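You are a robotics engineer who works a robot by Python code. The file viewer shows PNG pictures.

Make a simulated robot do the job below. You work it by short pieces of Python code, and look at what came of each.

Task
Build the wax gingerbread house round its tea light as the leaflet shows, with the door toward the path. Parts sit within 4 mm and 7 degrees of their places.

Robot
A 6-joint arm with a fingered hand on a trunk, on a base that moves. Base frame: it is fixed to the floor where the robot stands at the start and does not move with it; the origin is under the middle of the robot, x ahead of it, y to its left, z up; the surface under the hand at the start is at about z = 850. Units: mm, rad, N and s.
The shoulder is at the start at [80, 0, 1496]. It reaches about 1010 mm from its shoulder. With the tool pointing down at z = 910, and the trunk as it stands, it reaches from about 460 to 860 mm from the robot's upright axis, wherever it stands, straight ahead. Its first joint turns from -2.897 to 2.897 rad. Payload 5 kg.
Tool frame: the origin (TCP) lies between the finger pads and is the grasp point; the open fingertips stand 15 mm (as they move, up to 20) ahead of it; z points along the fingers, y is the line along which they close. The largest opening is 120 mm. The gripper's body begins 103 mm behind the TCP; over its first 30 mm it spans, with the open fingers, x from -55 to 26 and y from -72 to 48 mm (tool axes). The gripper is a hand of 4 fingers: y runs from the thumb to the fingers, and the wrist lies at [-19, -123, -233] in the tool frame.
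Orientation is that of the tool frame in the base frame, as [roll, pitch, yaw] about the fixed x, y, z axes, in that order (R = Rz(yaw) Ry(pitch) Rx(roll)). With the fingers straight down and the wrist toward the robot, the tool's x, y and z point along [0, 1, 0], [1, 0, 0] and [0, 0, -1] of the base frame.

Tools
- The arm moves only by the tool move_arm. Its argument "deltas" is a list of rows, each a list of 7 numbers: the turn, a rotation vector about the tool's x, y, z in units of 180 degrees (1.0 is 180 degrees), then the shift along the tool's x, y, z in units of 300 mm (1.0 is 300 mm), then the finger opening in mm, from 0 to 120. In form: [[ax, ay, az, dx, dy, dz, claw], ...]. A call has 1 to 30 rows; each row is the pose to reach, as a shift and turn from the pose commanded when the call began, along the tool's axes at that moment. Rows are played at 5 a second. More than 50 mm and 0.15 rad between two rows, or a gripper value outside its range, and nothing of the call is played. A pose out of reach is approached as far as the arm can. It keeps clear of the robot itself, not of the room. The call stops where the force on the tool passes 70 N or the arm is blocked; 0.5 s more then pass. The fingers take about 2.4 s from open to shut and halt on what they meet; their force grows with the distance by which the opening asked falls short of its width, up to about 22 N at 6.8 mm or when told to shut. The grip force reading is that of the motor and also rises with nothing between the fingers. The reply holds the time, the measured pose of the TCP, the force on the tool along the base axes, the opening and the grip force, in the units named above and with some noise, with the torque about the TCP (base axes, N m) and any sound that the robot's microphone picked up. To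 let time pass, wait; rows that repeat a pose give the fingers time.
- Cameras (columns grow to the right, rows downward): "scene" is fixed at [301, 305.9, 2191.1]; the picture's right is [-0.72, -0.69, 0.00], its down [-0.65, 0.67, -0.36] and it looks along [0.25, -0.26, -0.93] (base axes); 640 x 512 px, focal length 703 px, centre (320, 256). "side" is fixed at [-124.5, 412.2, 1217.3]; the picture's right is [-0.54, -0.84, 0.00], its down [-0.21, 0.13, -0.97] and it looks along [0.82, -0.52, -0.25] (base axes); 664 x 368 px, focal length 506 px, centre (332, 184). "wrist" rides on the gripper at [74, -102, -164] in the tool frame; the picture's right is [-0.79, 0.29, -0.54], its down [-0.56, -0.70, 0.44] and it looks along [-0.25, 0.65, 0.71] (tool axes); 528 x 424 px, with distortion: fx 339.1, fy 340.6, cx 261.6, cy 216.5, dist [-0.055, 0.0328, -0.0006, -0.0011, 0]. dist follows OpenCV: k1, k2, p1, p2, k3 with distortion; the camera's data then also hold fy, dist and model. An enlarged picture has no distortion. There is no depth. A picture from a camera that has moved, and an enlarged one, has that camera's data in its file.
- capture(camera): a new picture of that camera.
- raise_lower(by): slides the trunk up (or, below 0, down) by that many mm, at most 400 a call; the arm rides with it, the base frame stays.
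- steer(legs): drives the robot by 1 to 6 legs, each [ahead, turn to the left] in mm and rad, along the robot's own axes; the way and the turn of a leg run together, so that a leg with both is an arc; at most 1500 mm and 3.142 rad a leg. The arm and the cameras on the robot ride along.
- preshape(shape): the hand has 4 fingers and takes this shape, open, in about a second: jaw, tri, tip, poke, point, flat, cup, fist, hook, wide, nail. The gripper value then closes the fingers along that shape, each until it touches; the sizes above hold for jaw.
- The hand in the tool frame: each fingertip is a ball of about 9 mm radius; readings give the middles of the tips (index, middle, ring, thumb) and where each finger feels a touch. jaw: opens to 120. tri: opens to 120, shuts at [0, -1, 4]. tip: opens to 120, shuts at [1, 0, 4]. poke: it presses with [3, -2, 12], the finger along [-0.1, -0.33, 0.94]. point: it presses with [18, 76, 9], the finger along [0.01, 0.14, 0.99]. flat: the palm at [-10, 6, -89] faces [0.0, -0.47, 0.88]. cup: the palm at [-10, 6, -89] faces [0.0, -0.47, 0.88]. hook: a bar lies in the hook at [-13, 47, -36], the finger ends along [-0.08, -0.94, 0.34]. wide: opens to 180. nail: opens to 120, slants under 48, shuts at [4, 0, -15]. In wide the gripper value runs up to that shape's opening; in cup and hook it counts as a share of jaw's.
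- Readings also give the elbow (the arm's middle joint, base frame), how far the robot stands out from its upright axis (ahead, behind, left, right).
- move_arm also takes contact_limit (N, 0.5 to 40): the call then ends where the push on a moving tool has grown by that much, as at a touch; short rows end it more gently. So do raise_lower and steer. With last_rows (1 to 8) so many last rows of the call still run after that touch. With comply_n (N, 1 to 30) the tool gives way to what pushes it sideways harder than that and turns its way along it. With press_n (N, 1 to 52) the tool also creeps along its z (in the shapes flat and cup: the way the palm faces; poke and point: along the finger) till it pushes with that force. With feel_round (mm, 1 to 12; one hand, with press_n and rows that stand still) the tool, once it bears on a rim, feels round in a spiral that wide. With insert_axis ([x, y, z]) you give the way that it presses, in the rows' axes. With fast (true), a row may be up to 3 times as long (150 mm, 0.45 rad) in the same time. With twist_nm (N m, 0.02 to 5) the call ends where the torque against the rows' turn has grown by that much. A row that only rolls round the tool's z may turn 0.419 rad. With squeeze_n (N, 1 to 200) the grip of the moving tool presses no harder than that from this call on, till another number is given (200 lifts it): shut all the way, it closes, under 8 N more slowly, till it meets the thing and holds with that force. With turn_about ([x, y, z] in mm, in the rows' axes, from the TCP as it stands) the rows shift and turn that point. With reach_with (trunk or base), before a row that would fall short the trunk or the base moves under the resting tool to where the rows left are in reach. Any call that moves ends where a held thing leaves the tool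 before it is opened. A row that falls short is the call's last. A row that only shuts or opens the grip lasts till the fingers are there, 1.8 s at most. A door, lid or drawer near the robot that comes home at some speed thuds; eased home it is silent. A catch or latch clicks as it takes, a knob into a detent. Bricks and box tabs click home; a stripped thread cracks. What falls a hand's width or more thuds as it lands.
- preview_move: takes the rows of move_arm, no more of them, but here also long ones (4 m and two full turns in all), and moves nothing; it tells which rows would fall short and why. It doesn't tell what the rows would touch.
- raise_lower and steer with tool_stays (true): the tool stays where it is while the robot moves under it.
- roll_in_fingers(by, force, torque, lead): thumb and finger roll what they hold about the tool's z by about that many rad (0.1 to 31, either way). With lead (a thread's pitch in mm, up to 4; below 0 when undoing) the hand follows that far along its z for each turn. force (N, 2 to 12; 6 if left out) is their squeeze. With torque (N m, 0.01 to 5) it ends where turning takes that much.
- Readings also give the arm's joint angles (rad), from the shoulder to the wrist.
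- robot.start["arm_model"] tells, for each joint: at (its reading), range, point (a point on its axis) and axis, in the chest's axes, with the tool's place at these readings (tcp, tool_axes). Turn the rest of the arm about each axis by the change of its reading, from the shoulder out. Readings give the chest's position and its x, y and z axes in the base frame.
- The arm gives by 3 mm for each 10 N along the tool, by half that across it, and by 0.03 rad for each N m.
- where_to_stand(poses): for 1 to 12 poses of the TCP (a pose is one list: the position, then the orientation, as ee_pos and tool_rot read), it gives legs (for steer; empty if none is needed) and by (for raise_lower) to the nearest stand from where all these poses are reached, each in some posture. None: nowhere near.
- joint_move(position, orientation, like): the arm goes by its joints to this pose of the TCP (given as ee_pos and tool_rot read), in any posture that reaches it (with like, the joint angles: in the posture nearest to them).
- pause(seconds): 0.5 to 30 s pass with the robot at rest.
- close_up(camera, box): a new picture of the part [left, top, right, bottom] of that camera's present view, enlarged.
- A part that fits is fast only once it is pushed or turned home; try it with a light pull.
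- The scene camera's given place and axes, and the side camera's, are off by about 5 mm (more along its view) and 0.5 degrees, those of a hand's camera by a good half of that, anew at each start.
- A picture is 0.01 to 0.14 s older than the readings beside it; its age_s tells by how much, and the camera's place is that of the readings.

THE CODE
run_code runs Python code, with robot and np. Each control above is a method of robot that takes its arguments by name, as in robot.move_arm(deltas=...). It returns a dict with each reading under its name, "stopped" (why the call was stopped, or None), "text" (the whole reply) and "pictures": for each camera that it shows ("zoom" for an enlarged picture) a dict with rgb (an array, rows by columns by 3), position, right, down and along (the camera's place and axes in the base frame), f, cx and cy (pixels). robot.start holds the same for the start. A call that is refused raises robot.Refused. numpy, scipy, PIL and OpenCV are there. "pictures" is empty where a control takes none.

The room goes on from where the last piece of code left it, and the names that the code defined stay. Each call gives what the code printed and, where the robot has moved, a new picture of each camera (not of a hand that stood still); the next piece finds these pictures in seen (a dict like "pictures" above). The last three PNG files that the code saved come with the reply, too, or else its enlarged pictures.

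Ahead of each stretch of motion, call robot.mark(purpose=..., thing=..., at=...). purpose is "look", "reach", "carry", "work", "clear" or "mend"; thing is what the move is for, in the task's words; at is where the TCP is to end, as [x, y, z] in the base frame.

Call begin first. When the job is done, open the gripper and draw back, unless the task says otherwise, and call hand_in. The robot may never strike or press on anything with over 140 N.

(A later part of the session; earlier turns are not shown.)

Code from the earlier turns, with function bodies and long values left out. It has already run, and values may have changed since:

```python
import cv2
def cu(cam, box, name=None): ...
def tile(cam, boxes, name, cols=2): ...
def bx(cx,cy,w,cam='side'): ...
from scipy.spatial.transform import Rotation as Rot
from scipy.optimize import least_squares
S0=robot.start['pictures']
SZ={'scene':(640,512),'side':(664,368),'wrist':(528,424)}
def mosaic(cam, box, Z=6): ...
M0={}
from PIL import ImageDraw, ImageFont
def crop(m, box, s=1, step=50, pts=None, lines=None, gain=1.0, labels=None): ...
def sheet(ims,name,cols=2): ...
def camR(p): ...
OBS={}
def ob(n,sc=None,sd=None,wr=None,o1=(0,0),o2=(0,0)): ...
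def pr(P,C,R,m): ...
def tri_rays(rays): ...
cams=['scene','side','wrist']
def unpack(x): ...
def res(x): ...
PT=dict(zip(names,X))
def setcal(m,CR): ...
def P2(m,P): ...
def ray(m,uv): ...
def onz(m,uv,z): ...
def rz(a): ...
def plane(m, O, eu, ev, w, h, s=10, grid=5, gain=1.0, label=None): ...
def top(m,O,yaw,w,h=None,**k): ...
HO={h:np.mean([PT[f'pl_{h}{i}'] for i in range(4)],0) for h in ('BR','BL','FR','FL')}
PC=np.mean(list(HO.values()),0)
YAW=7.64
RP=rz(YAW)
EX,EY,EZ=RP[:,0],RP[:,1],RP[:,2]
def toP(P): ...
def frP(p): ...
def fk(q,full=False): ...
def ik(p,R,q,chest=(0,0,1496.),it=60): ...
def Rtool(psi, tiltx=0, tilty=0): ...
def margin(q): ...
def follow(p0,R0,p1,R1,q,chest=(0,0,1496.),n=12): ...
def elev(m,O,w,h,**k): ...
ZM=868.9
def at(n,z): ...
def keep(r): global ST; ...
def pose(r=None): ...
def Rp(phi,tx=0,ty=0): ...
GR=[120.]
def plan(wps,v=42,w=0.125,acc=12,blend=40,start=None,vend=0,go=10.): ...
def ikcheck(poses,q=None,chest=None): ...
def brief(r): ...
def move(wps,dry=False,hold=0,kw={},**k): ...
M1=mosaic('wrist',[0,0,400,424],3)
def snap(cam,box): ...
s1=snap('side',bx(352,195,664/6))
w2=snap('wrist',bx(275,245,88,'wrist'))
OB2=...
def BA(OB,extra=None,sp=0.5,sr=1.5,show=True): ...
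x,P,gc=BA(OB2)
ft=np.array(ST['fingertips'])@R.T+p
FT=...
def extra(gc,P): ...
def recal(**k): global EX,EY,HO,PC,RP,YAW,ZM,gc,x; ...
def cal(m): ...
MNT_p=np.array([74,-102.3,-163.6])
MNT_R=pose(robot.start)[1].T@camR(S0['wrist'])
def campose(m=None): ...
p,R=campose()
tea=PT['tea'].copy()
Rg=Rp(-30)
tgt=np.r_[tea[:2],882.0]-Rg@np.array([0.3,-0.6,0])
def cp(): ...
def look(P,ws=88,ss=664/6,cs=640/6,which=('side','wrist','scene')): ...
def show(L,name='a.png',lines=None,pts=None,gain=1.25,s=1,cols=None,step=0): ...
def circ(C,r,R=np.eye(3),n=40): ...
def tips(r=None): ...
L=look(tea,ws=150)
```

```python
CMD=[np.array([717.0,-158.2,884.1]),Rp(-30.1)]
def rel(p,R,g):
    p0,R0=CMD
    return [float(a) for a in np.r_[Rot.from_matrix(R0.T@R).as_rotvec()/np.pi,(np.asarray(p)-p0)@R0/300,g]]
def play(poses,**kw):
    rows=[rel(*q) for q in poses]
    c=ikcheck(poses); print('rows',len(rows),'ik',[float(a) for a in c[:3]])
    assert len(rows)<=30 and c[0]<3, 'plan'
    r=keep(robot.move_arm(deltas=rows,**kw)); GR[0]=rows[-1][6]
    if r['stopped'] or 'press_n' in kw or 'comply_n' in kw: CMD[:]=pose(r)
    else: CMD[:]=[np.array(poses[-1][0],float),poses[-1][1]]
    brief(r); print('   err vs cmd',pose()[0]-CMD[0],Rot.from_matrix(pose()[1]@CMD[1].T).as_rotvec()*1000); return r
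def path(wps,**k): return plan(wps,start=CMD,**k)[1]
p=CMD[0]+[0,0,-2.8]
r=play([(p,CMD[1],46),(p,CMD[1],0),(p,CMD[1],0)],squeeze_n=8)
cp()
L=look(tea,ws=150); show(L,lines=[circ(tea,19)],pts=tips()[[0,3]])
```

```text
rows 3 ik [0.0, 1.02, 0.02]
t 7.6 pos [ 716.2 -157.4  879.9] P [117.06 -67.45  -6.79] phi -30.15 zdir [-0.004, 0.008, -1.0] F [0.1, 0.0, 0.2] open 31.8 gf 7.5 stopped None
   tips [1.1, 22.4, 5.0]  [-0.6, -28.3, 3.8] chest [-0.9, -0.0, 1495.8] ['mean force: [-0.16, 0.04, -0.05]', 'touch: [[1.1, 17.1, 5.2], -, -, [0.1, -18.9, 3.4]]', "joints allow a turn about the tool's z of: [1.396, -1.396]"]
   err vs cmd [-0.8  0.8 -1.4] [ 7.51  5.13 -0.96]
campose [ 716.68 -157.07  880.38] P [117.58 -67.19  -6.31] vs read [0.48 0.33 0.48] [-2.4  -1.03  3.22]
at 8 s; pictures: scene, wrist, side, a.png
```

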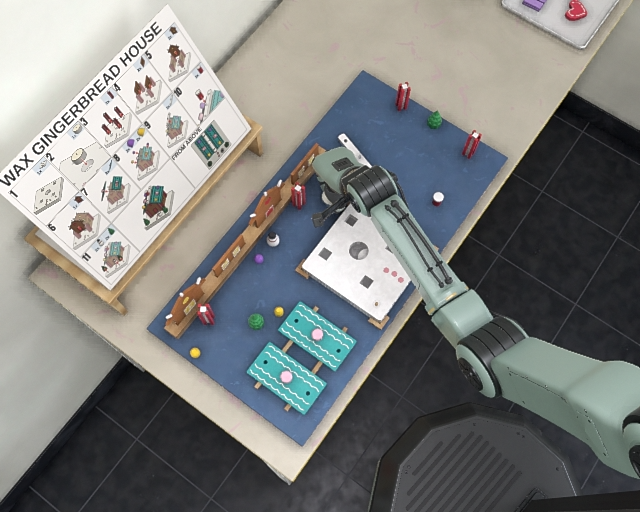

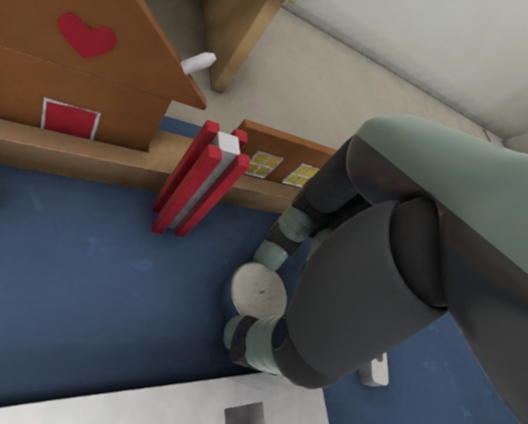

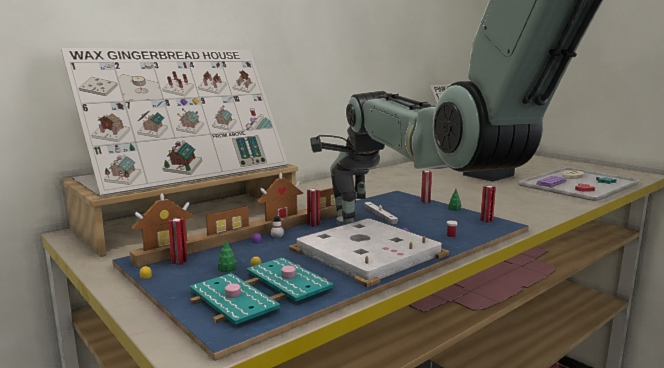

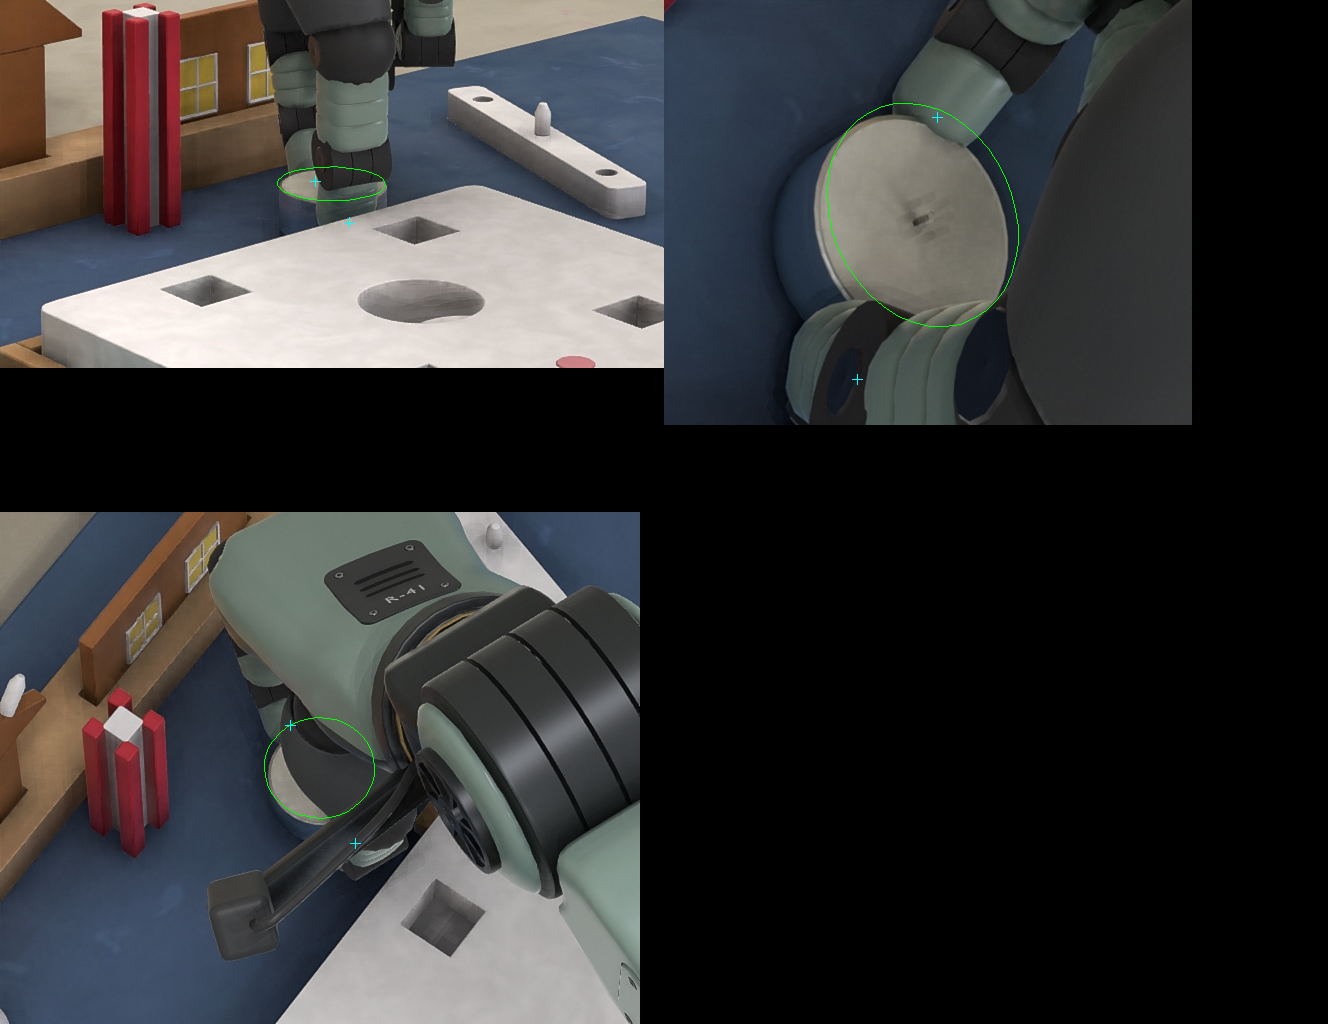

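```python
Rh=Rp(8)
off=np.array([0.5,-2.6,0])
hov=PC+[0,0,16.2+6]-Rh@off
robot.mark(purpose='carry',thing='tea light',at=[float(hov[0]),float(hov[1]),float(PC[2]+14)])
r=play(path([(CMD[0]+[0,0,52],None,0,25),(hov+[0,0,22],Rh,0,25),(hov,Rh,0)],v=30,acc=8))
cp()
L=look(PC+[0,0,10],ws=150); c=PC+[0,0,6+16.7]; show(L,lines=[circ(PC,19.7),circ(c,19),circ(c-[0,0,16.7],19)],pts=tips()[[0,3]])
```

```text
rows 12 ik [0.0, 0.68, 0.15]
t 10.5 pos [ 593.3 -107.9  908.2] P [ 2.04 -1.69 21.51] phi 7.95 zdir [-0.0, 0.007, -1.0] F [-0.3, -0.3, -0.9] open 30.0 gf 8.2 stopped None
   tips [1.1, 21.7, 5.6]  [0.2, -25.7, 3.2] chest [-1.1, 0.1, 1495.8] ['touch: [[0.9, 18.9, 4.2], -, -, [0.9, -17.7, 2.3]]', "joints allow a turn about the tool's z of: [2.443, -2.443]"]
   err vs cmd [-0.39 -1.62 -0.69] [ 6.9   1.34 -0.95]
campose [ 594.14 -108.13  909.42] P [ 2.84 -2.02 22.73] vs read [ 0.84 -0.23  1.22] [-0.08 -1.43  4.  ]
at 10 s; pictures: scene, wrist, side, a.png
```

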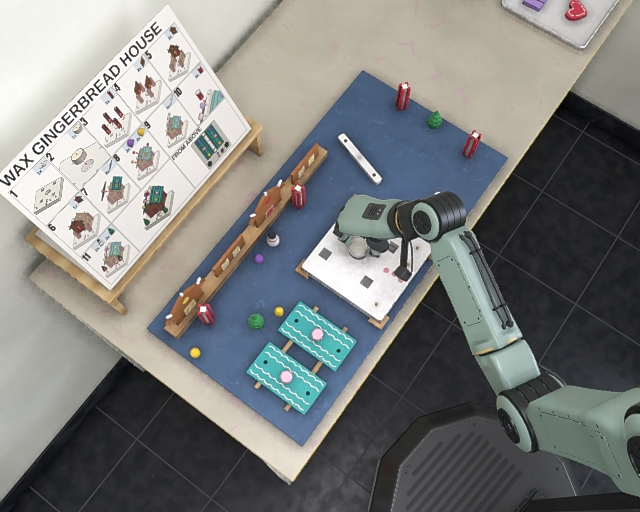

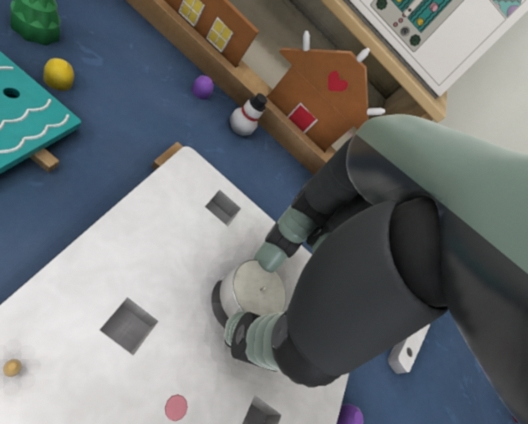

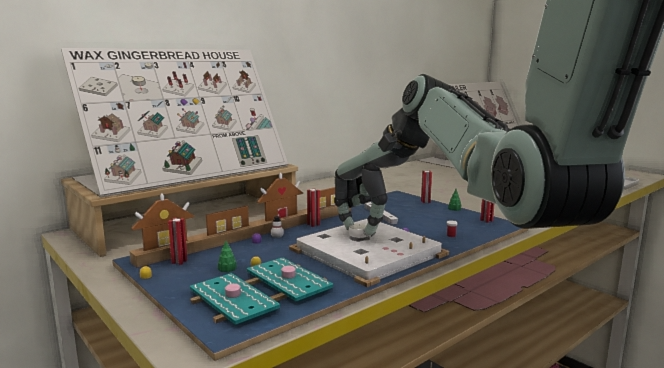

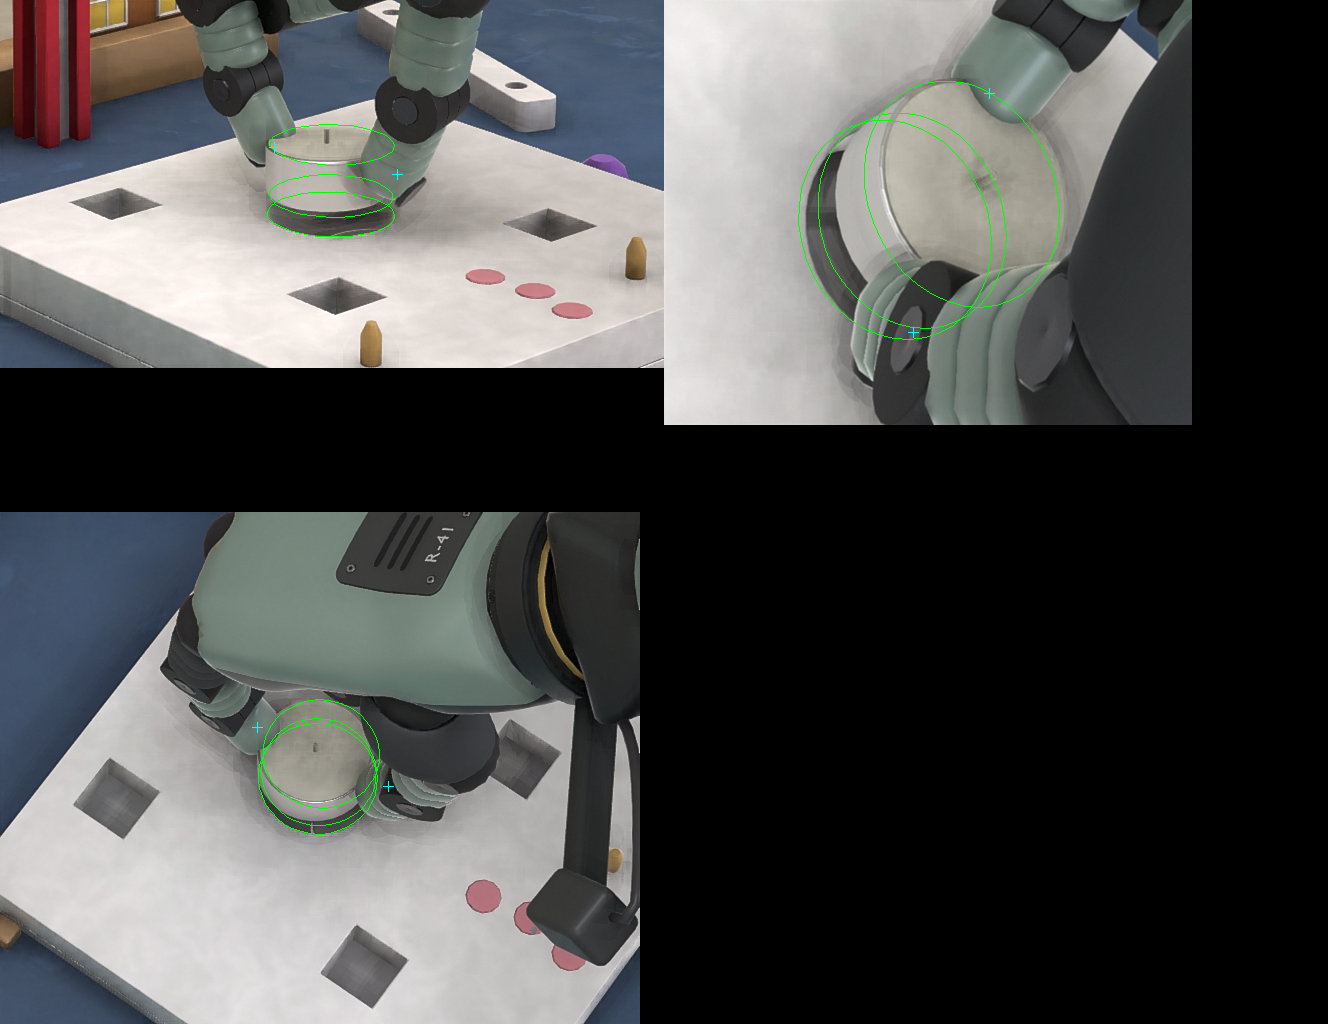

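```python
from scipy.ndimage import map_coordinates, gaussian_filter
def prep(m):
    if 'lab' not in m:
        m['lab']=cv2.GaussianBlur(cv2.cvtColor(m['rgb'].astype(np.float32)/255,cv2.COLOR_RGB2Lab),(0,0),0.8)
    return m['lab']
def measure(m,X,T,r,wl=(1,1,1)):
    lab=prep(m); u=P2(m,X); t=P2(m,X+0.2*T)-u; tn=np.linalg.norm(t,axis=1,keepdims=True); t/=tn+1e-9; n=np.c_[-t[:,1],t[:,0]]
    s=np.arange(-r-1,r+1.01,0.5); prof=0
    for k in (-1.5,0,1.5):
        q=u[:,None]+s[None,:,None]*n[:,None]+k*t[:,None]-0.5
        prof=prof+np.stack([map_coordinates(lab[...,c],[q[...,1],q[...,0]],order=1,mode='nearest') for c in range(3)],-1)/3
    g=np.linalg.norm((prof[:,2:]-prof[:,:-2])*np.array(wl),axis=-1); s2=s[1:-1]
    pk=(g[:,1:-1]>=g[:,:-2])&(g[:,1:-1]>g[:,2:]); sc=np.where(pk,np.sqrt(g[:,1:-1])*np.exp(-0.5*(s2[1:-1]/(0.9*r))**2),0)
    i=sc.argmax(1)+1; a=np.arange(len(X)); g0,g1,g2=g[a,i-1],g[a,i],g[a,i+1]
    d=s2[i]+0.25*(g0-g2)/(g0-2*g1+g2-1e-9)
    H,W=lab.shape[:2]; ok=(sc.max(1)>0)&(g1>1.5)&(u[:,0]>r+2)&(u[:,0]<W-r-2)&(u[:,1]>r+2)&(u[:,1]<H-r-2)
    return u+d[:,None]*n,n,np.where(ok,np.minimum(g1/6,1),0)
def hull_planes(V):
    from scipy.spatial import ConvexHull
    return np.unique(np.round(ConvexHull(V).equations,4),axis=0)
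def hidden(C,X,solids,eps=0.25):
    h=np.zeros(len(X),bool); D=C-X; Ld=np.linalg.norm(D,axis=1); D=D/Ld[:,None]
    for E in solids:
        f=X@E[:,:3].T+E[:,3]+eps; d=D@E[:,:3].T
        with np.errstate(divide='ignore',invalid='ignore'): t=-f/d
        t0=np.max(np.where(d<-1e-9,t,0),1); t1=np.min(np.where(d>1e-9,t,1e9),1)
        h|=(t0<t1)&~np.any((np.abs(d)<=1e-9)&(f>0),1)
    return h
class Body:
    def __init__(s): s.X=[];s.T=[];s.solids=[];s.revs=[]
    def seg(s,a,b,step=1.0,trim=1.0):
        a,b=np.array(a,float),np.array(b,float); l=np.linalg.norm(b-a); n=max(2,int((l-2*trim)/step)); t=(b-a)/l
        for k in np.linspace(trim,l-trim,n): s.X.append(a+t*k); s.T.append(t)
        return s
    def poly(s,V,**k):
        for i in range(len(V)): s.seg(V[i],V[(i+1)%len(V)],**k)
        return s
    def prism(s,V,d,step=1.0,edges=True,trim=1.0):
        V=np.array(V,float); W=V+d
        if edges:
            s.poly(V,step=step,trim=trim); s.poly(W,step=step,trim=trim)
            for a,b in zip(V,W): s.seg(a,b,step,trim)
        s.solids.append(hull_planes(np.r_[V,W])); return s
    def box(s,lo,hi,**k):
        return s.prism([[lo[0],lo[1],lo[2]],[hi[0],lo[1],lo[2]],[hi[0],hi[1],lo[2]],[lo[0],hi[1],lo[2]]],np.array([0,0,hi[2]-lo[2]]),**k)
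    def ring(s,C,r,R=np.eye(3),step=1.0):
        n=max(12,int(2*np.pi*r/step))
        for a in np.arange(n)*2*np.pi/n: s.X.append(np.array(C)+R@[r*np.cos(a),r*np.sin(a),0]); s.T.append(R@[-np.sin(a),np.cos(a),0])
        return s
    def rev(s,prof,C=(0,0,0),R=np.eye(3),rings=(),solid=True):
        # prof: list of (r,z); outlines are made per camera
        s.revs.append((np.array(prof,float),np.array(C,float),R))
        for i in rings: s.ring(np.array(C)+R[:,2]*prof[i][1],prof[i][0],R)
        if solid: s.solids.append(hull_planes(np.vstack([circ(np.array(C)+R[:,2]*z,max(r,.1),R,16)[:-1] for r,z in prof])))
        return s
    def samples(s,Cl):
        X,T=list(s.X),list(s.T)
        for prof,C,R in s.revs:
            c=(Cl-C)@R; rho=np.hypot(c[0],c[1]); a0=np.arctan2(c[1],c[0])
            for (r0,z0),(r1,z1) in zip(prof[:-1],prof[1:]):
                l=np.hypot(r1-r0,z1-z0)
                if abs(z1-z0)<1e-6: continue
                k=(r1-r0)/(z1-z0); cs=(r0+k*(c[2]-z0))/rho
                if abs(cs)>=1: continue
                for sg in (1,-1):
                    a=a0+sg*np.arccos(cs); e=np.array([np.cos(a),np.sin(a),0]); A=e*r0+[0,0,z0]; B=e*r1+[0,0,z1]
                    for t in (np.arange(max(1,int(l/0.7)))+.5)/max(1,int(l/0.7)): X.append(C+R@(A+(B-A)*t)); T.append(R@(B-A)/l)
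        X,T=np.array(X),np.array(T); v=~hidden(Cl,X,s.solids)
        return X[v],T[v]
def handmask(m):
    if 'hm' not in m:
        lab=prep(m); Lh,a,b=lab[...,0],lab[...,1],lab[...,2]
        green=(a<-3.5)&(a>-19)&(b>-3.5)&(b<9)&(Lh>18); dark=(np.hypot(a,b)<5)&(Lh<27)
        k=cv2.morphologyEx((green|dark).astype(np.uint8),cv2.MORPH_OPEN,np.ones((7,7),np.uint8))
        m['hm']=cv2.dilate(k,np.ones((7,7),np.uint8))>0
    return m['hm']
def efit(body,p,R,pics,free=(1,1,1,1,1,1),prior=(5,5,5,.1,.1,.1),rs=(2.5,1.5,1,0.7,0.6),occ=(),hm=True,wl=(1,1,1),wts=None,quiet=False):
    p0,R0=np.array(p,float),R; p=p0.copy(); fr=np.array(free,bool)
    for rmm in rs:
        D=[]
        for m in pics:
            X,T=body.samples((m['C']-p)@R); Xw=X@R.T+p
            v=~hidden(m['C'],Xw,occ) if len(occ) else np.ones(len(X),bool)
            k=m['f']/np.linalg.norm(p-m['C'])
            if hm:
                u=np.clip(P2(m,Xw).astype(int),0,np.array(m['rgb'].shape[1::-1])-1); v&=~handmask(m)[u[:,1],u[:,0]]
            X,T=X[v],T[v]
            if len(X)==0: continue
            q,n,w=measure(m,X@R.T+p,T@R.T,max(1.8,rmm*k),wl); D.append((m,X,q,n,w*(wts or {}).get(m['cam'],1),k))
        def ap(y):
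            z=np.zeros(6); z[fr]=y; return p+z[:3],Rot.from_rotvec(z[3:]/50).as_matrix()@R
        def rr(y):
            pp,RR=ap(y)
            return np.concatenate([np.sum((P2(m,X@RR.T+pp)-q)*n,1)/k*w for m,X,q,n,w,k in D]+[0.5*np.r_[pp-p0,Rot.from_matrix(RR@R0.T).as_rotvec()]/np.array(prior)])
        s=least_squares(rr,np.zeros(fr.sum()),loss='cauchy',f_scale=max(0.15,rmm/5)); p,R=ap(s.x)
    info=[]
    for m,X,q,n,w,k in D:
        e=np.sum((P2(m,X@R.T+p)-q)*n,1)/k; g=(w>0.2*(wts or {}).get(m['cam'],1))&(np.abs(e)<0.35); info.append(f"{m['cam']} {g.sum()}/{len(X)}")
    if not quiet: print('fit P',toP(p),'rot deg (plate axes)',np.degrees(Rot.from_matrix(RP.T@R).as_rotvec()),info)
    return p,R
def overlay(pics,items,name='a.png',half=None,centre=None,s=2,cols=None,gain=1.25):
    ims=[]
    for m in pics:
        H,W=m['rgb'].shape[:2]; box=[0,0,W,H]; sc=s
        if half:
            u=P2(m,centre); k=m['f']/np.linalg.norm(centre-m['C']); hw,hh=(half,half) if np.isscalar(half) else half
            box=[int(u[0]-hw*k),int(u[1]-hh*k),int(u[0]+hw*k),int(u[1]+hh*k)]; sc=(520 if len(pics)>2 else 700)/(box[2]-box[0])
        im=crop(m,box,sc,0,gain=gain if m['cam']!='scene' else 1); d=ImageDraw.Draw(im)
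        for j,(b,p,R) in enumerate(items):
            X,T=b.samples((m['C']-p)@R); X=X@R.T+p
            for k2,(b2,p2,R2) in enumerate(items):
                if k2!=j and len(X): X=X[~hidden((m['C']-p2)@R2,(X-p2)@R2,b2.solids)]
            for u in (P2(m,X)-box[:2])*sc-0.5: d.rectangle([u[0]-.4,u[1]-.4,u[0]+.9,u[1]+.9],fill=[(0,255,0),(255,0,255),(0,200,255),(255,255,0)][j%4])
        ims.append(im)
    sheet(ims,name,cols or len(ims))
TEA=Body().rev([(19,0),(19,16.6)],rings=(0,1))
PLATE=Body().ring([0,0,0],19.65)
for sx in (1,-1):
    for sy in (1,-1): PLATE.poly([[sx*49.9+a*10.3,sy*45+b*10.3,0] for a,b in ((1,1),(1,-1),(-1,-1),(-1,1))])
pp,Rpl=efit(PLATE,PC,RP,[M0['scene'],M0['side']],free=(1,1,1,0,0,1),hm=False,rs=(1,.7,.5))
pp,Rpl=efit(PLATE,PC,RP,[L['scene'],L['side']],free=(1,1,1,0,0,1),hm=False,rs=(1,.7,.5))
print(toP(tri_rays([ray(L['side'],(326.5,142.5)),ray(L['scene'],(315,238.5))])))
pt,Rt=efit(TEA,PC+[1,-1,6.5],RP,[L['scene'],L['side']],free=(1,1,1,1,1,0),rs=(1.5,1,.7,.5))
overlay([L['side'],L['scene'],L['wrist']],[(TEA,pt,Rt),(PLATE,PC,RP)],half=32,centre=PC+[0,0,10])
```

```text
fit P [0.23 0.1  0.07] rot deg (plate axes) [ 0.    0.   -0.01] ['scene 411/411', 'side 402/411']
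fit P [0.22 0.08 0.09] rot deg (plate axes) [ 0.    0.   -0.04] ['scene 264/411', 'side 285/411']
[ 2.5   0.32 22.9 ]
fit P [ 2.42 -0.31  5.61] rot deg (plate axes) [2.17 0.97 0.03] ['scene 95/127', 'side 56/107']
at 10 s; pictures: a.png
```

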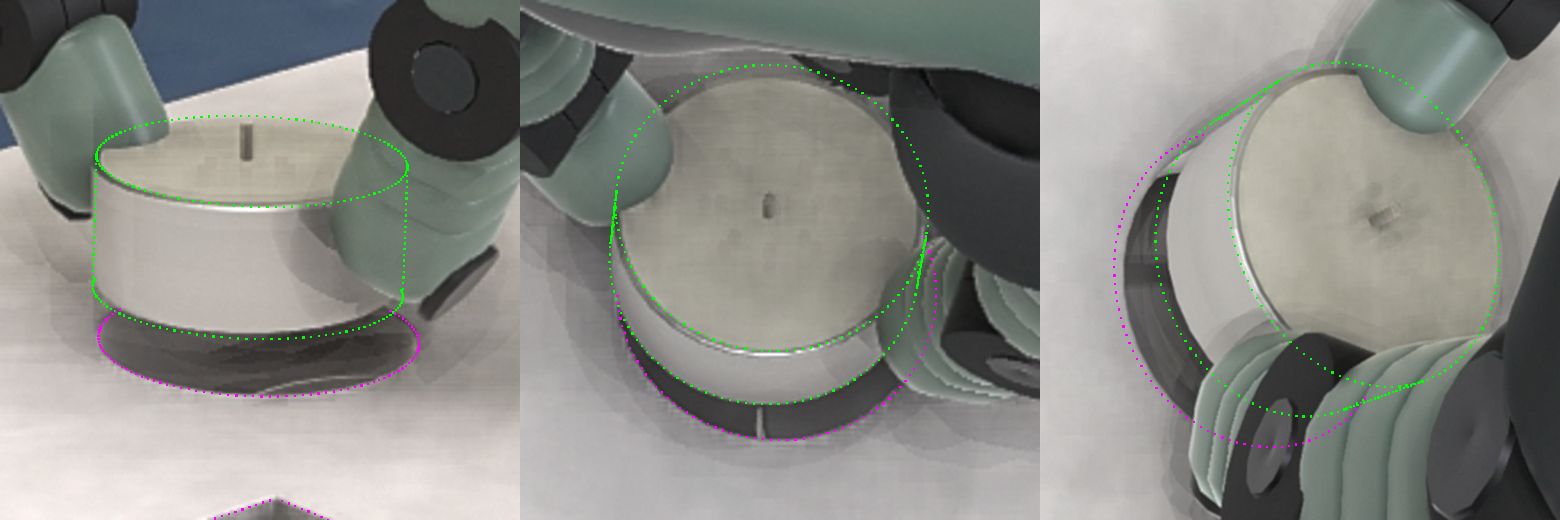

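```python
PC=PC+RP@np.array([0.23,0.1,0.07])
CMD[1]=Rot.from_rotvec([0.003,0,0]).as_matrix()@CMD[1]
w0=tri_rays([ray(L['side'],(326.5,142.5)),ray(L['scene'],(315,238.5))]); p0=pose()[0]; c0=campose()[0]
d=RP@np.array([-2.25,-0.1,-4.3])
r=play([(CMD[0]+d*[1,1,0.5],CMD[1],0),(CMD[0]+d,CMD[1],0)])
c1=cp()[0]; print('read delta',(pose()[0]-p0)@RP,'cam delta',(c1-c0)@RP)
L=look(PC+[0,0,10],ws=150)
overlay([L['side'],L['scene'],L['wrist']],[(TEA,PC+[0,0,2],RP),(PLATE,PC,RP)],half=32,centre=PC+[0,0,10])
sheet([crop(L[c],[int(u[0])-30,int(u[1])-30,int(u[0])+30,int(u[1])+30],8,10,pts=[u]) for c in ('side','scene') for u in [P2(L[c],PC+[0,0,18.6])]],'b.png')
```

```text
rows 2 ik [0.0, 0.71, 0.01]
t 11.3 pos [ 590.3 -107.2  903.3] P [-1.07 -0.68 16.54] phi 7.95 zdir [-0.0, 0.007, -1.0] F [-0.2, 0.8, 0.3] open 30.0 gf 7.6 stopped None
   tips [1.1, 21.7, 5.6]  [0.2, -25.7, 3.2] chest [-0.7, -0.0, 1495.8] ['touch: [[1.3, 18.6, 5.4], -, -, [1.4, -18.3, 2.9]]', "joints allow a turn about the tool's z of: [2.443, -2.443]"]
   err vs cmd [-1.17 -0.51 -1.29] [ 3.9   1.34 -0.95]
campose [ 590.96 -106.5   904.09] P [-0.32 -0.08 17.33] vs read [0.66 0.7  0.79] [-1.45  0.19  3.58]
read delta [-2.88  1.1  -4.9 ] cam delta [-2.93  2.04 -5.33]
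at 11 s; pictures: scene, wrist, side, a.png, b.png
```

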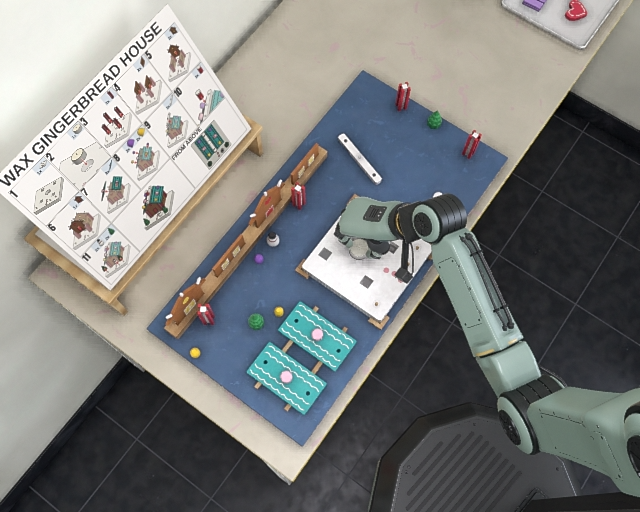

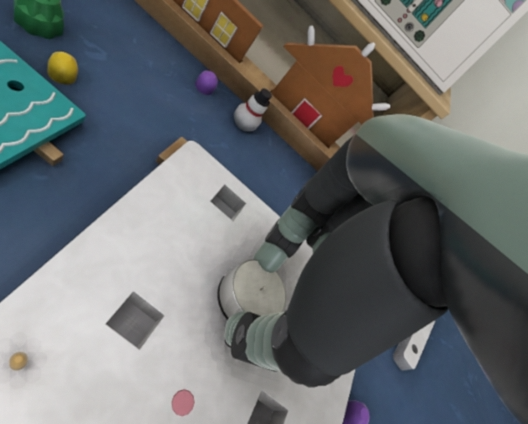

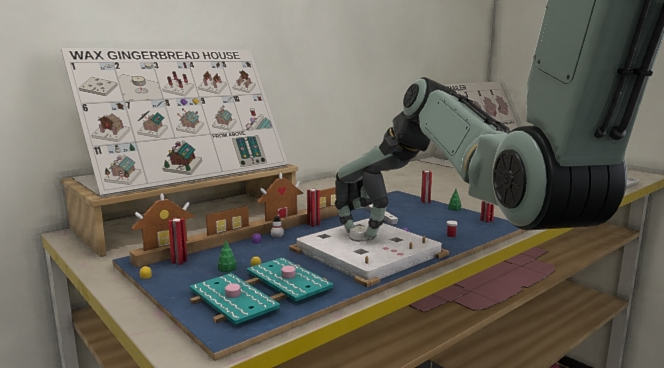

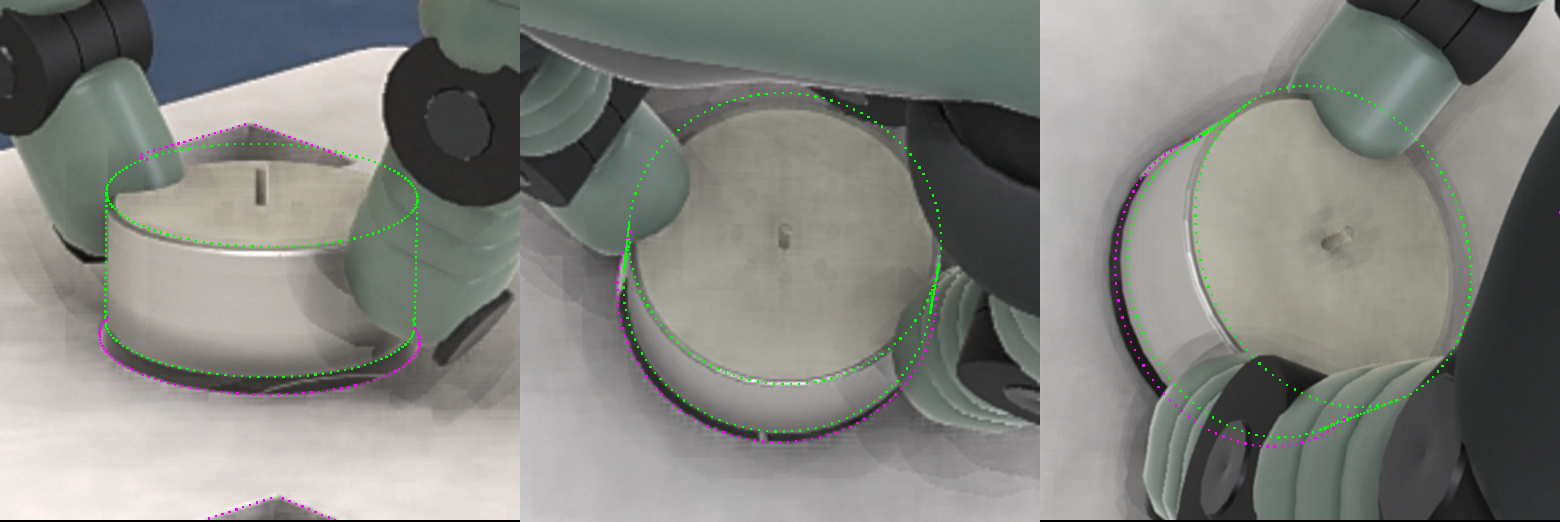

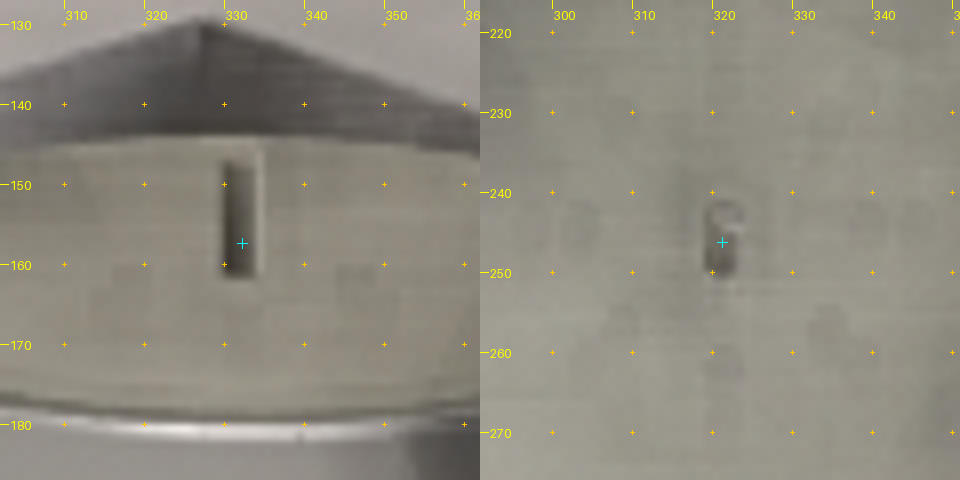

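```python
print(toP(tri_rays([ray(L['side'],(332,161.5)),ray(L['scene'],(321,249))])))
cm=[CMD[0].copy(),CMD[1]]
r=play([(CMD[0]+[0,0,-k],CMD[1],0) for k in (1.5,3,4.5,6)],contact_limit=4)
print(r['text'])
cp()
L=look(PC+[0,0,10],ws=150)
overlay([L['side'],L['scene'],L['wrist']],[(TEA,PC+[0,0,-3],RP),(PLATE,PC,RP)],half=32,centre=PC+[0,0,10])
```

```text
[-0.24  0.39 17.44]
rows 4 ik [0.0, 0.72, 0.01]
t 12.4 pos [ 591.1 -106.1  899.2] P [-0.13  0.3  12.44] phi 7.94 zdir [0.001, 0.007, -1.0] F [0.0, -1.5, 2.2] open 30.0 gf 7.9 stopped None
   tips [1.1, 21.7, 5.6]  [0.2, -25.7, 3.2] chest [-1.1, -0.2, 1495.9] ['touch: [[1.5, 19.6, 6.5], -, -, [0.2, -18.1, 3.3]]', "joints allow a turn about the tool's z of: [2.618, -2.443]"]
   err vs cmd [-0.37  0.59  0.61] [ 4.17  0.37 -0.96]
time_s: 12.4
ee_pos: [591.1, -106.1, 899.2]
tool_rot: [3.14, -0.007, 1.846]
force: [0.0, -1.5, 2.2]
wrist_torque: [-0.04, -0.02, 0.0]
opening: 30.0
grasp_force: 7.9
shape: tip
fingertips: [[1.1, 21.7, 5.6], [-10.9, -1.6, -70.6], [-34.0, -5.1, -78.4], [0.2, -25.7, 3.2]]
touch: [[1.5, 19.6, 6.5], -, -, [0.2, -18.1, 3.3]]
joint angles: [0.382, 0.126, 0.0, 1.662, 0.4, -1.276, -0.672]
elbow: [164.7, -32.3, 1094.0]
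joints allow a turn about the tool's z of: [2.618, -2.443]
trunk travel left (down, up): [-775.0, 65.0]
robot x, y, heading: [0.9, -1.3, -0.001]
stands out: [649.0, 296.0, 338.0, 338.0]
chest position: [-1.1, -0.2, 1495.9]
chest axes: [[1.0, -0.0001, 0.0001], [0.0001, 1.0, 0.0002], [-0.0001, -0.0002, 1.0]]
campose [ 591.32 -105.77  899.36] P [ 0.13  0.6  12.6 ] vs read [0.22 0.33 0.16] [-0.57 -1.54  3.96]
at 12 s; pictures: scene, wrist, side, a.png
```

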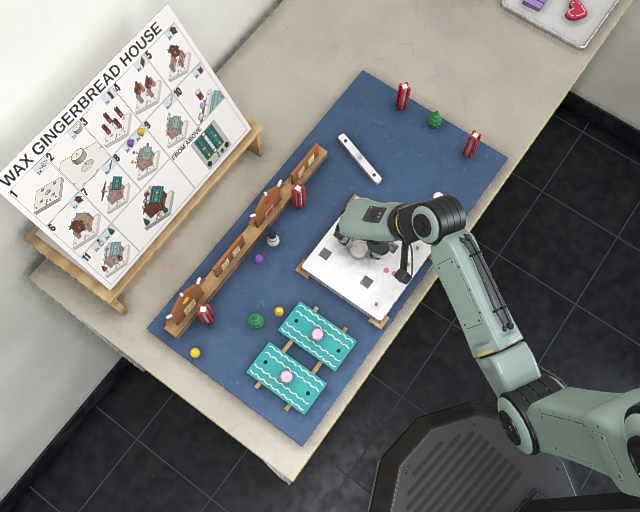

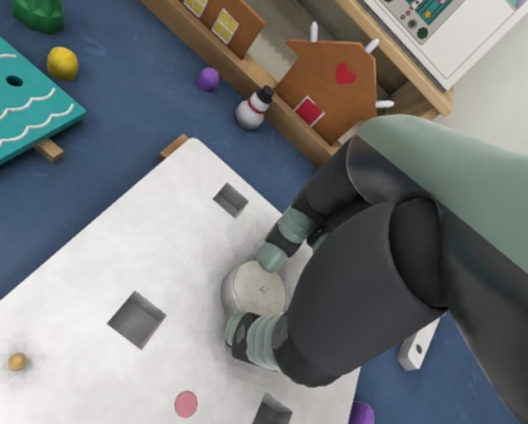

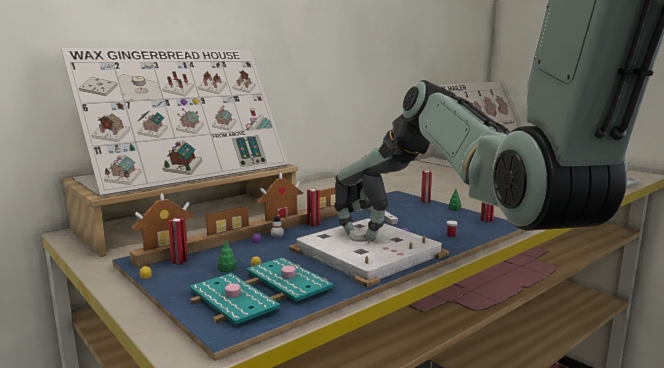

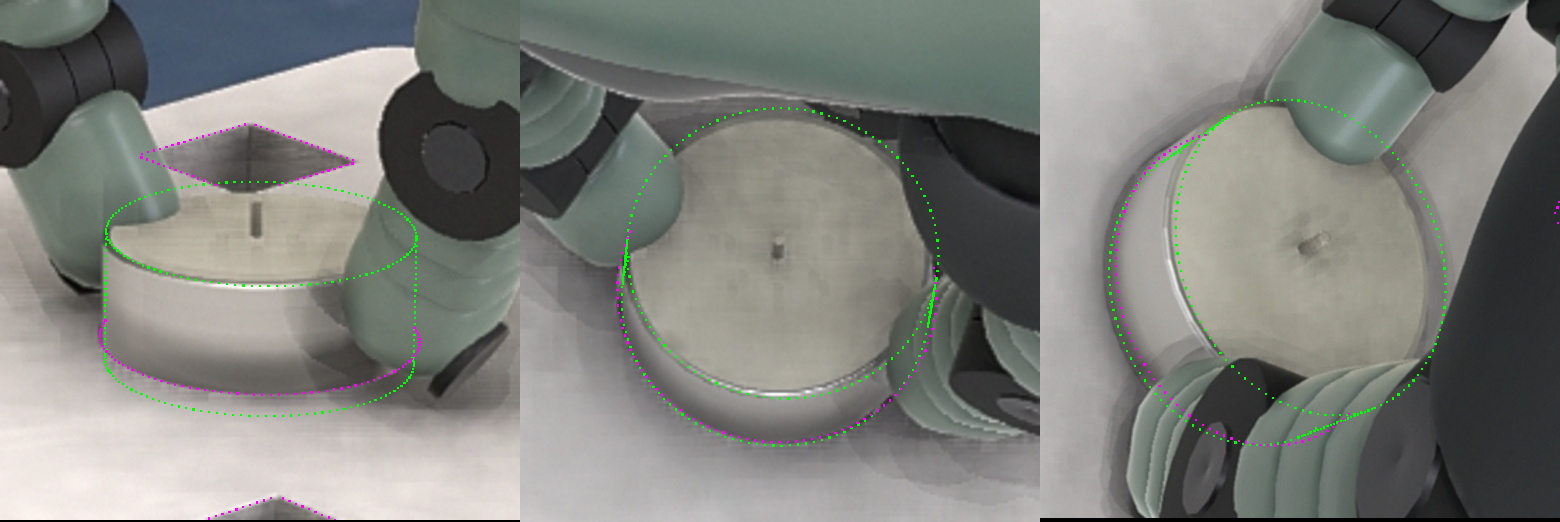

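```python
robot.mark(purpose='clear',thing='tea light',at=[float(a) for a in CMD[0]+[0,0,2]])
r=play([(CMD[0]+[0,0,0.5],CMD[1],38),(CMD[0]+[0,0,1.5],CMD[1],46),(CMD[0]+[0,0,2.5],CMD[1],48)])
L=look(PC+[0,0,10],ws=150)
overlay([L['side'],L['scene'],L['wrist']],[(PLATE,PC,RP)],half=32,centre=PC+[0,0,10])
for n,P,phi in [('C',frP([163,-19,48]),-90),('A',frP([122,-339,48]),-36),('B',frP([-58,-326,48]),-2),('D',frP([157,283,48]),-53),('D2',frP([157,283,48]),37),('FL',frP([-50,45,100]),0),('FR',frP([-50,-45,100]),0),('wR',frP([196,-85,32]),0),('wpl',frP([0,45,125]),-90),('wpr',frP([0,-45,125]),-90)]:
    s=''
    for hz in (1561,1530,1496,1470,1440,1410,1380):
        q,e,mm=follow(CMD[0],CMD[1],P,Rp(phi),np.array(ST['joint angles']),(0,0,hz),20)
        q,e=ik(P,Rp(phi),q,(0,0,hz))
        s+=f' {hz}:'+(f'{margin(q):.2f}/e{q[3]:.2f}' if e<1 else '----------')
    print(f'{n:4s}',s)
print(toP(tri_rays([ray(cal(dict(S0['scene'],cam='scene')),(262,127)),ray(cal(dict(S0['side'],cam='side')),(298,167))])))
```

```text
rows 3 ik [0.0, 0.73, 0.0]
t 14.3 pos [ 591.3 -106.4  900.2] P [ 0.03 -0.03 13.44] phi 7.95 zdir [-0.0, 0.007, -1.0] F [0.7, -0.1, -0.4] open 50.8 gf 0.0 stopped None
   tips [0.2, 33.2, 3.9]  [-0.3, -35.1, 3.7] chest [-1.0, -0.0, 1495.8] ["joints allow a turn about the tool's z of: [2.618, -2.443]"]
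   err vs cmd [-0.17  0.29 -0.89] [ 3.9   1.34 -0.95]
C     1561:0.22/e0.25 1530:0.59/e0.62 1496:0.53/e0.80 1470:0.47/e0.90 1440:0.39/e0.99 1410:0.33/e1.06 1380:0.27/e1.13
A     1561:---------- 1530:---------- 1496:---------- 1470:0.44/e0.48 1440:0.62/e0.65 1410:0.73/e0.77 1380:0.82/e0.85
B     1561:0.76/e0.79 1530:0.80/e0.93 1496:0.71/e1.05 1470:0.64/e1.13 1440:0.57/e1.20 1410:0.50/e1.27 1380:0.44/e1.32
D     1561:0.71/e0.87 1530:0.63/e0.99 1496:0.54/e1.11 1470:0.48/e1.18 1440:0.41/e1.25 1410:0.35/e1.31 1380:0.29/e1.37
D2    1561:0.99/e1.05 1530:0.90/e1.15 1496:0.80/e1.25 1470:0.74/e1.32 1440:0.66/e1.39 1410:0.59/e1.45 1380:0.52/e1.50
FL    1561:0.63/e1.94 1530:0.56/e2.01 1496:0.48/e2.08 1470:0.43/e2.13 1440:0.36/e2.19 1410:0.27/e2.24 1380:0.17/e2.28
FR    1561:0.66/e1.81 1530:0.58/e1.88 1496:0.49/e1.95 1470:0.42/e2.00 1440:0.34/e2.06 1410:0.25/e2.10 1380:0.17/e2.14
wR    1561:0.17/e0.21 1530:0.58/e0.62 1496:0.77/e0.80 1470:0.87/e0.90 1440:0.89/e1.00 1410:0.81/e1.08 1380:0.74/e1.15
wpl   1561:0.19/e1.64 1530:0.13/e1.71 1496:0.06/e1.77 1470:0.00/e1.81 1440:---------- 1410:---------- 1380:----------
wpr   1561:0.31/e1.60 1530:0.24/e1.67 1496:0.17/e1.74 1470:0.12/e1.78 1440:0.05/e1.83 1410:---------- 1380:----------
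[296.79 -78.82  73.79]
at 14 s; pictures: scene, wrist, side, a.png
```

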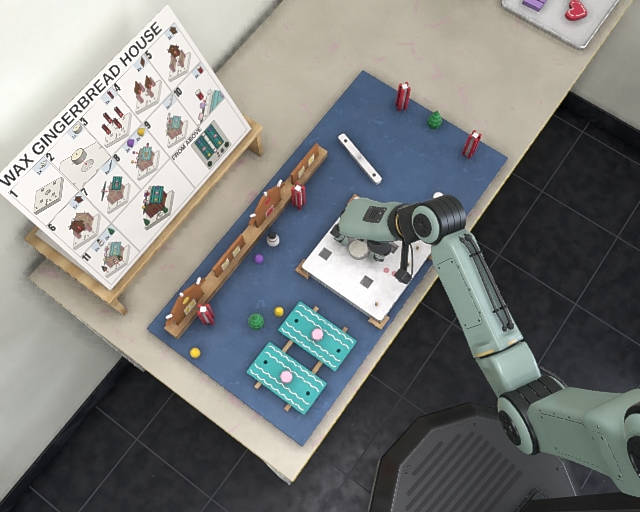

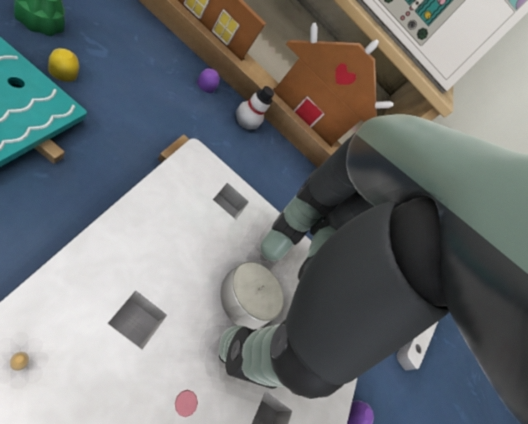

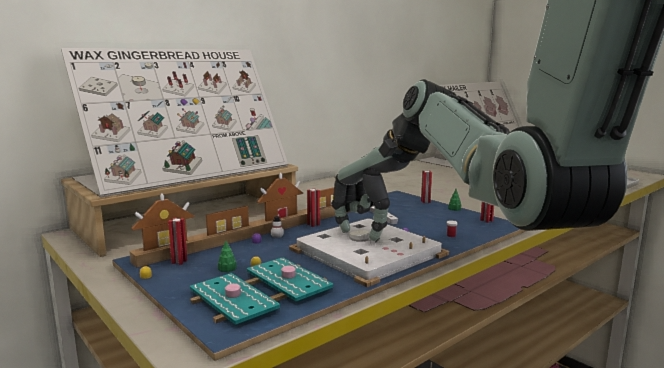

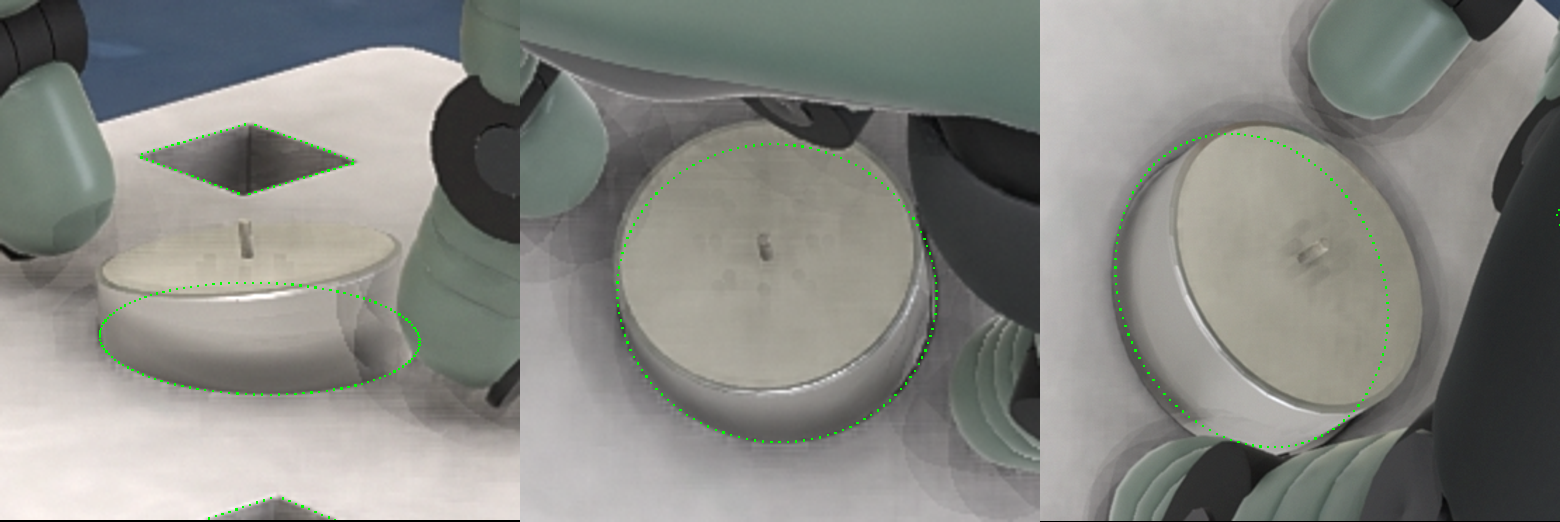

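```python
for m in L.values(): m.pop('lab',None)
TEAtop=Body().rev([(18.7,0),(18.7,16)],rings=(1,)).rev([(0.6,16),(0.6,20)],solid=False)
R9=RP@Rot.from_euler('y',9,degrees=True).as_matrix()
pt,Rt=efit(TEAtop,frP([-0.5,0,-5]),R9,[L['scene'],L['side']],free=(1,1,1,1,1,0),rs=(1.5,1,.7,.5),hm=False)
print('top centre',toP(pt+Rt[:,2]*16),'axis',RP.T@Rt[:,2],np.degrees(np.arccos(Rt[2,2])))
overlay([L['side'],L['scene'],L['wrist']],[(TEAtop,pt,Rt)],half=26,centre=PC+[0,0,8])
ims=[]
for z in (-3,-5,-7):
    for c in ('scene','side'): ims.append(top(M0[c],PC+[0,0,z],YAW,44,s=10,label=f'{c} z{z}',gain=1.2))
sheet([ims[0],ims[2],ims[4],ims[1],ims[3],ims[5]],'b.png',3)
```

```text
fit P [-0.71 -0.07 -6.14] rot deg (plate axes) [ 1.33 10.25  0.1 ] ['scene 113/171', 'side 85/171']
top centre [ 2.14 -0.43  9.6 ] axis [ 0.18 -0.02  0.98] 10.335946161974716
at 14 s; pictures: a.png, b.png
```

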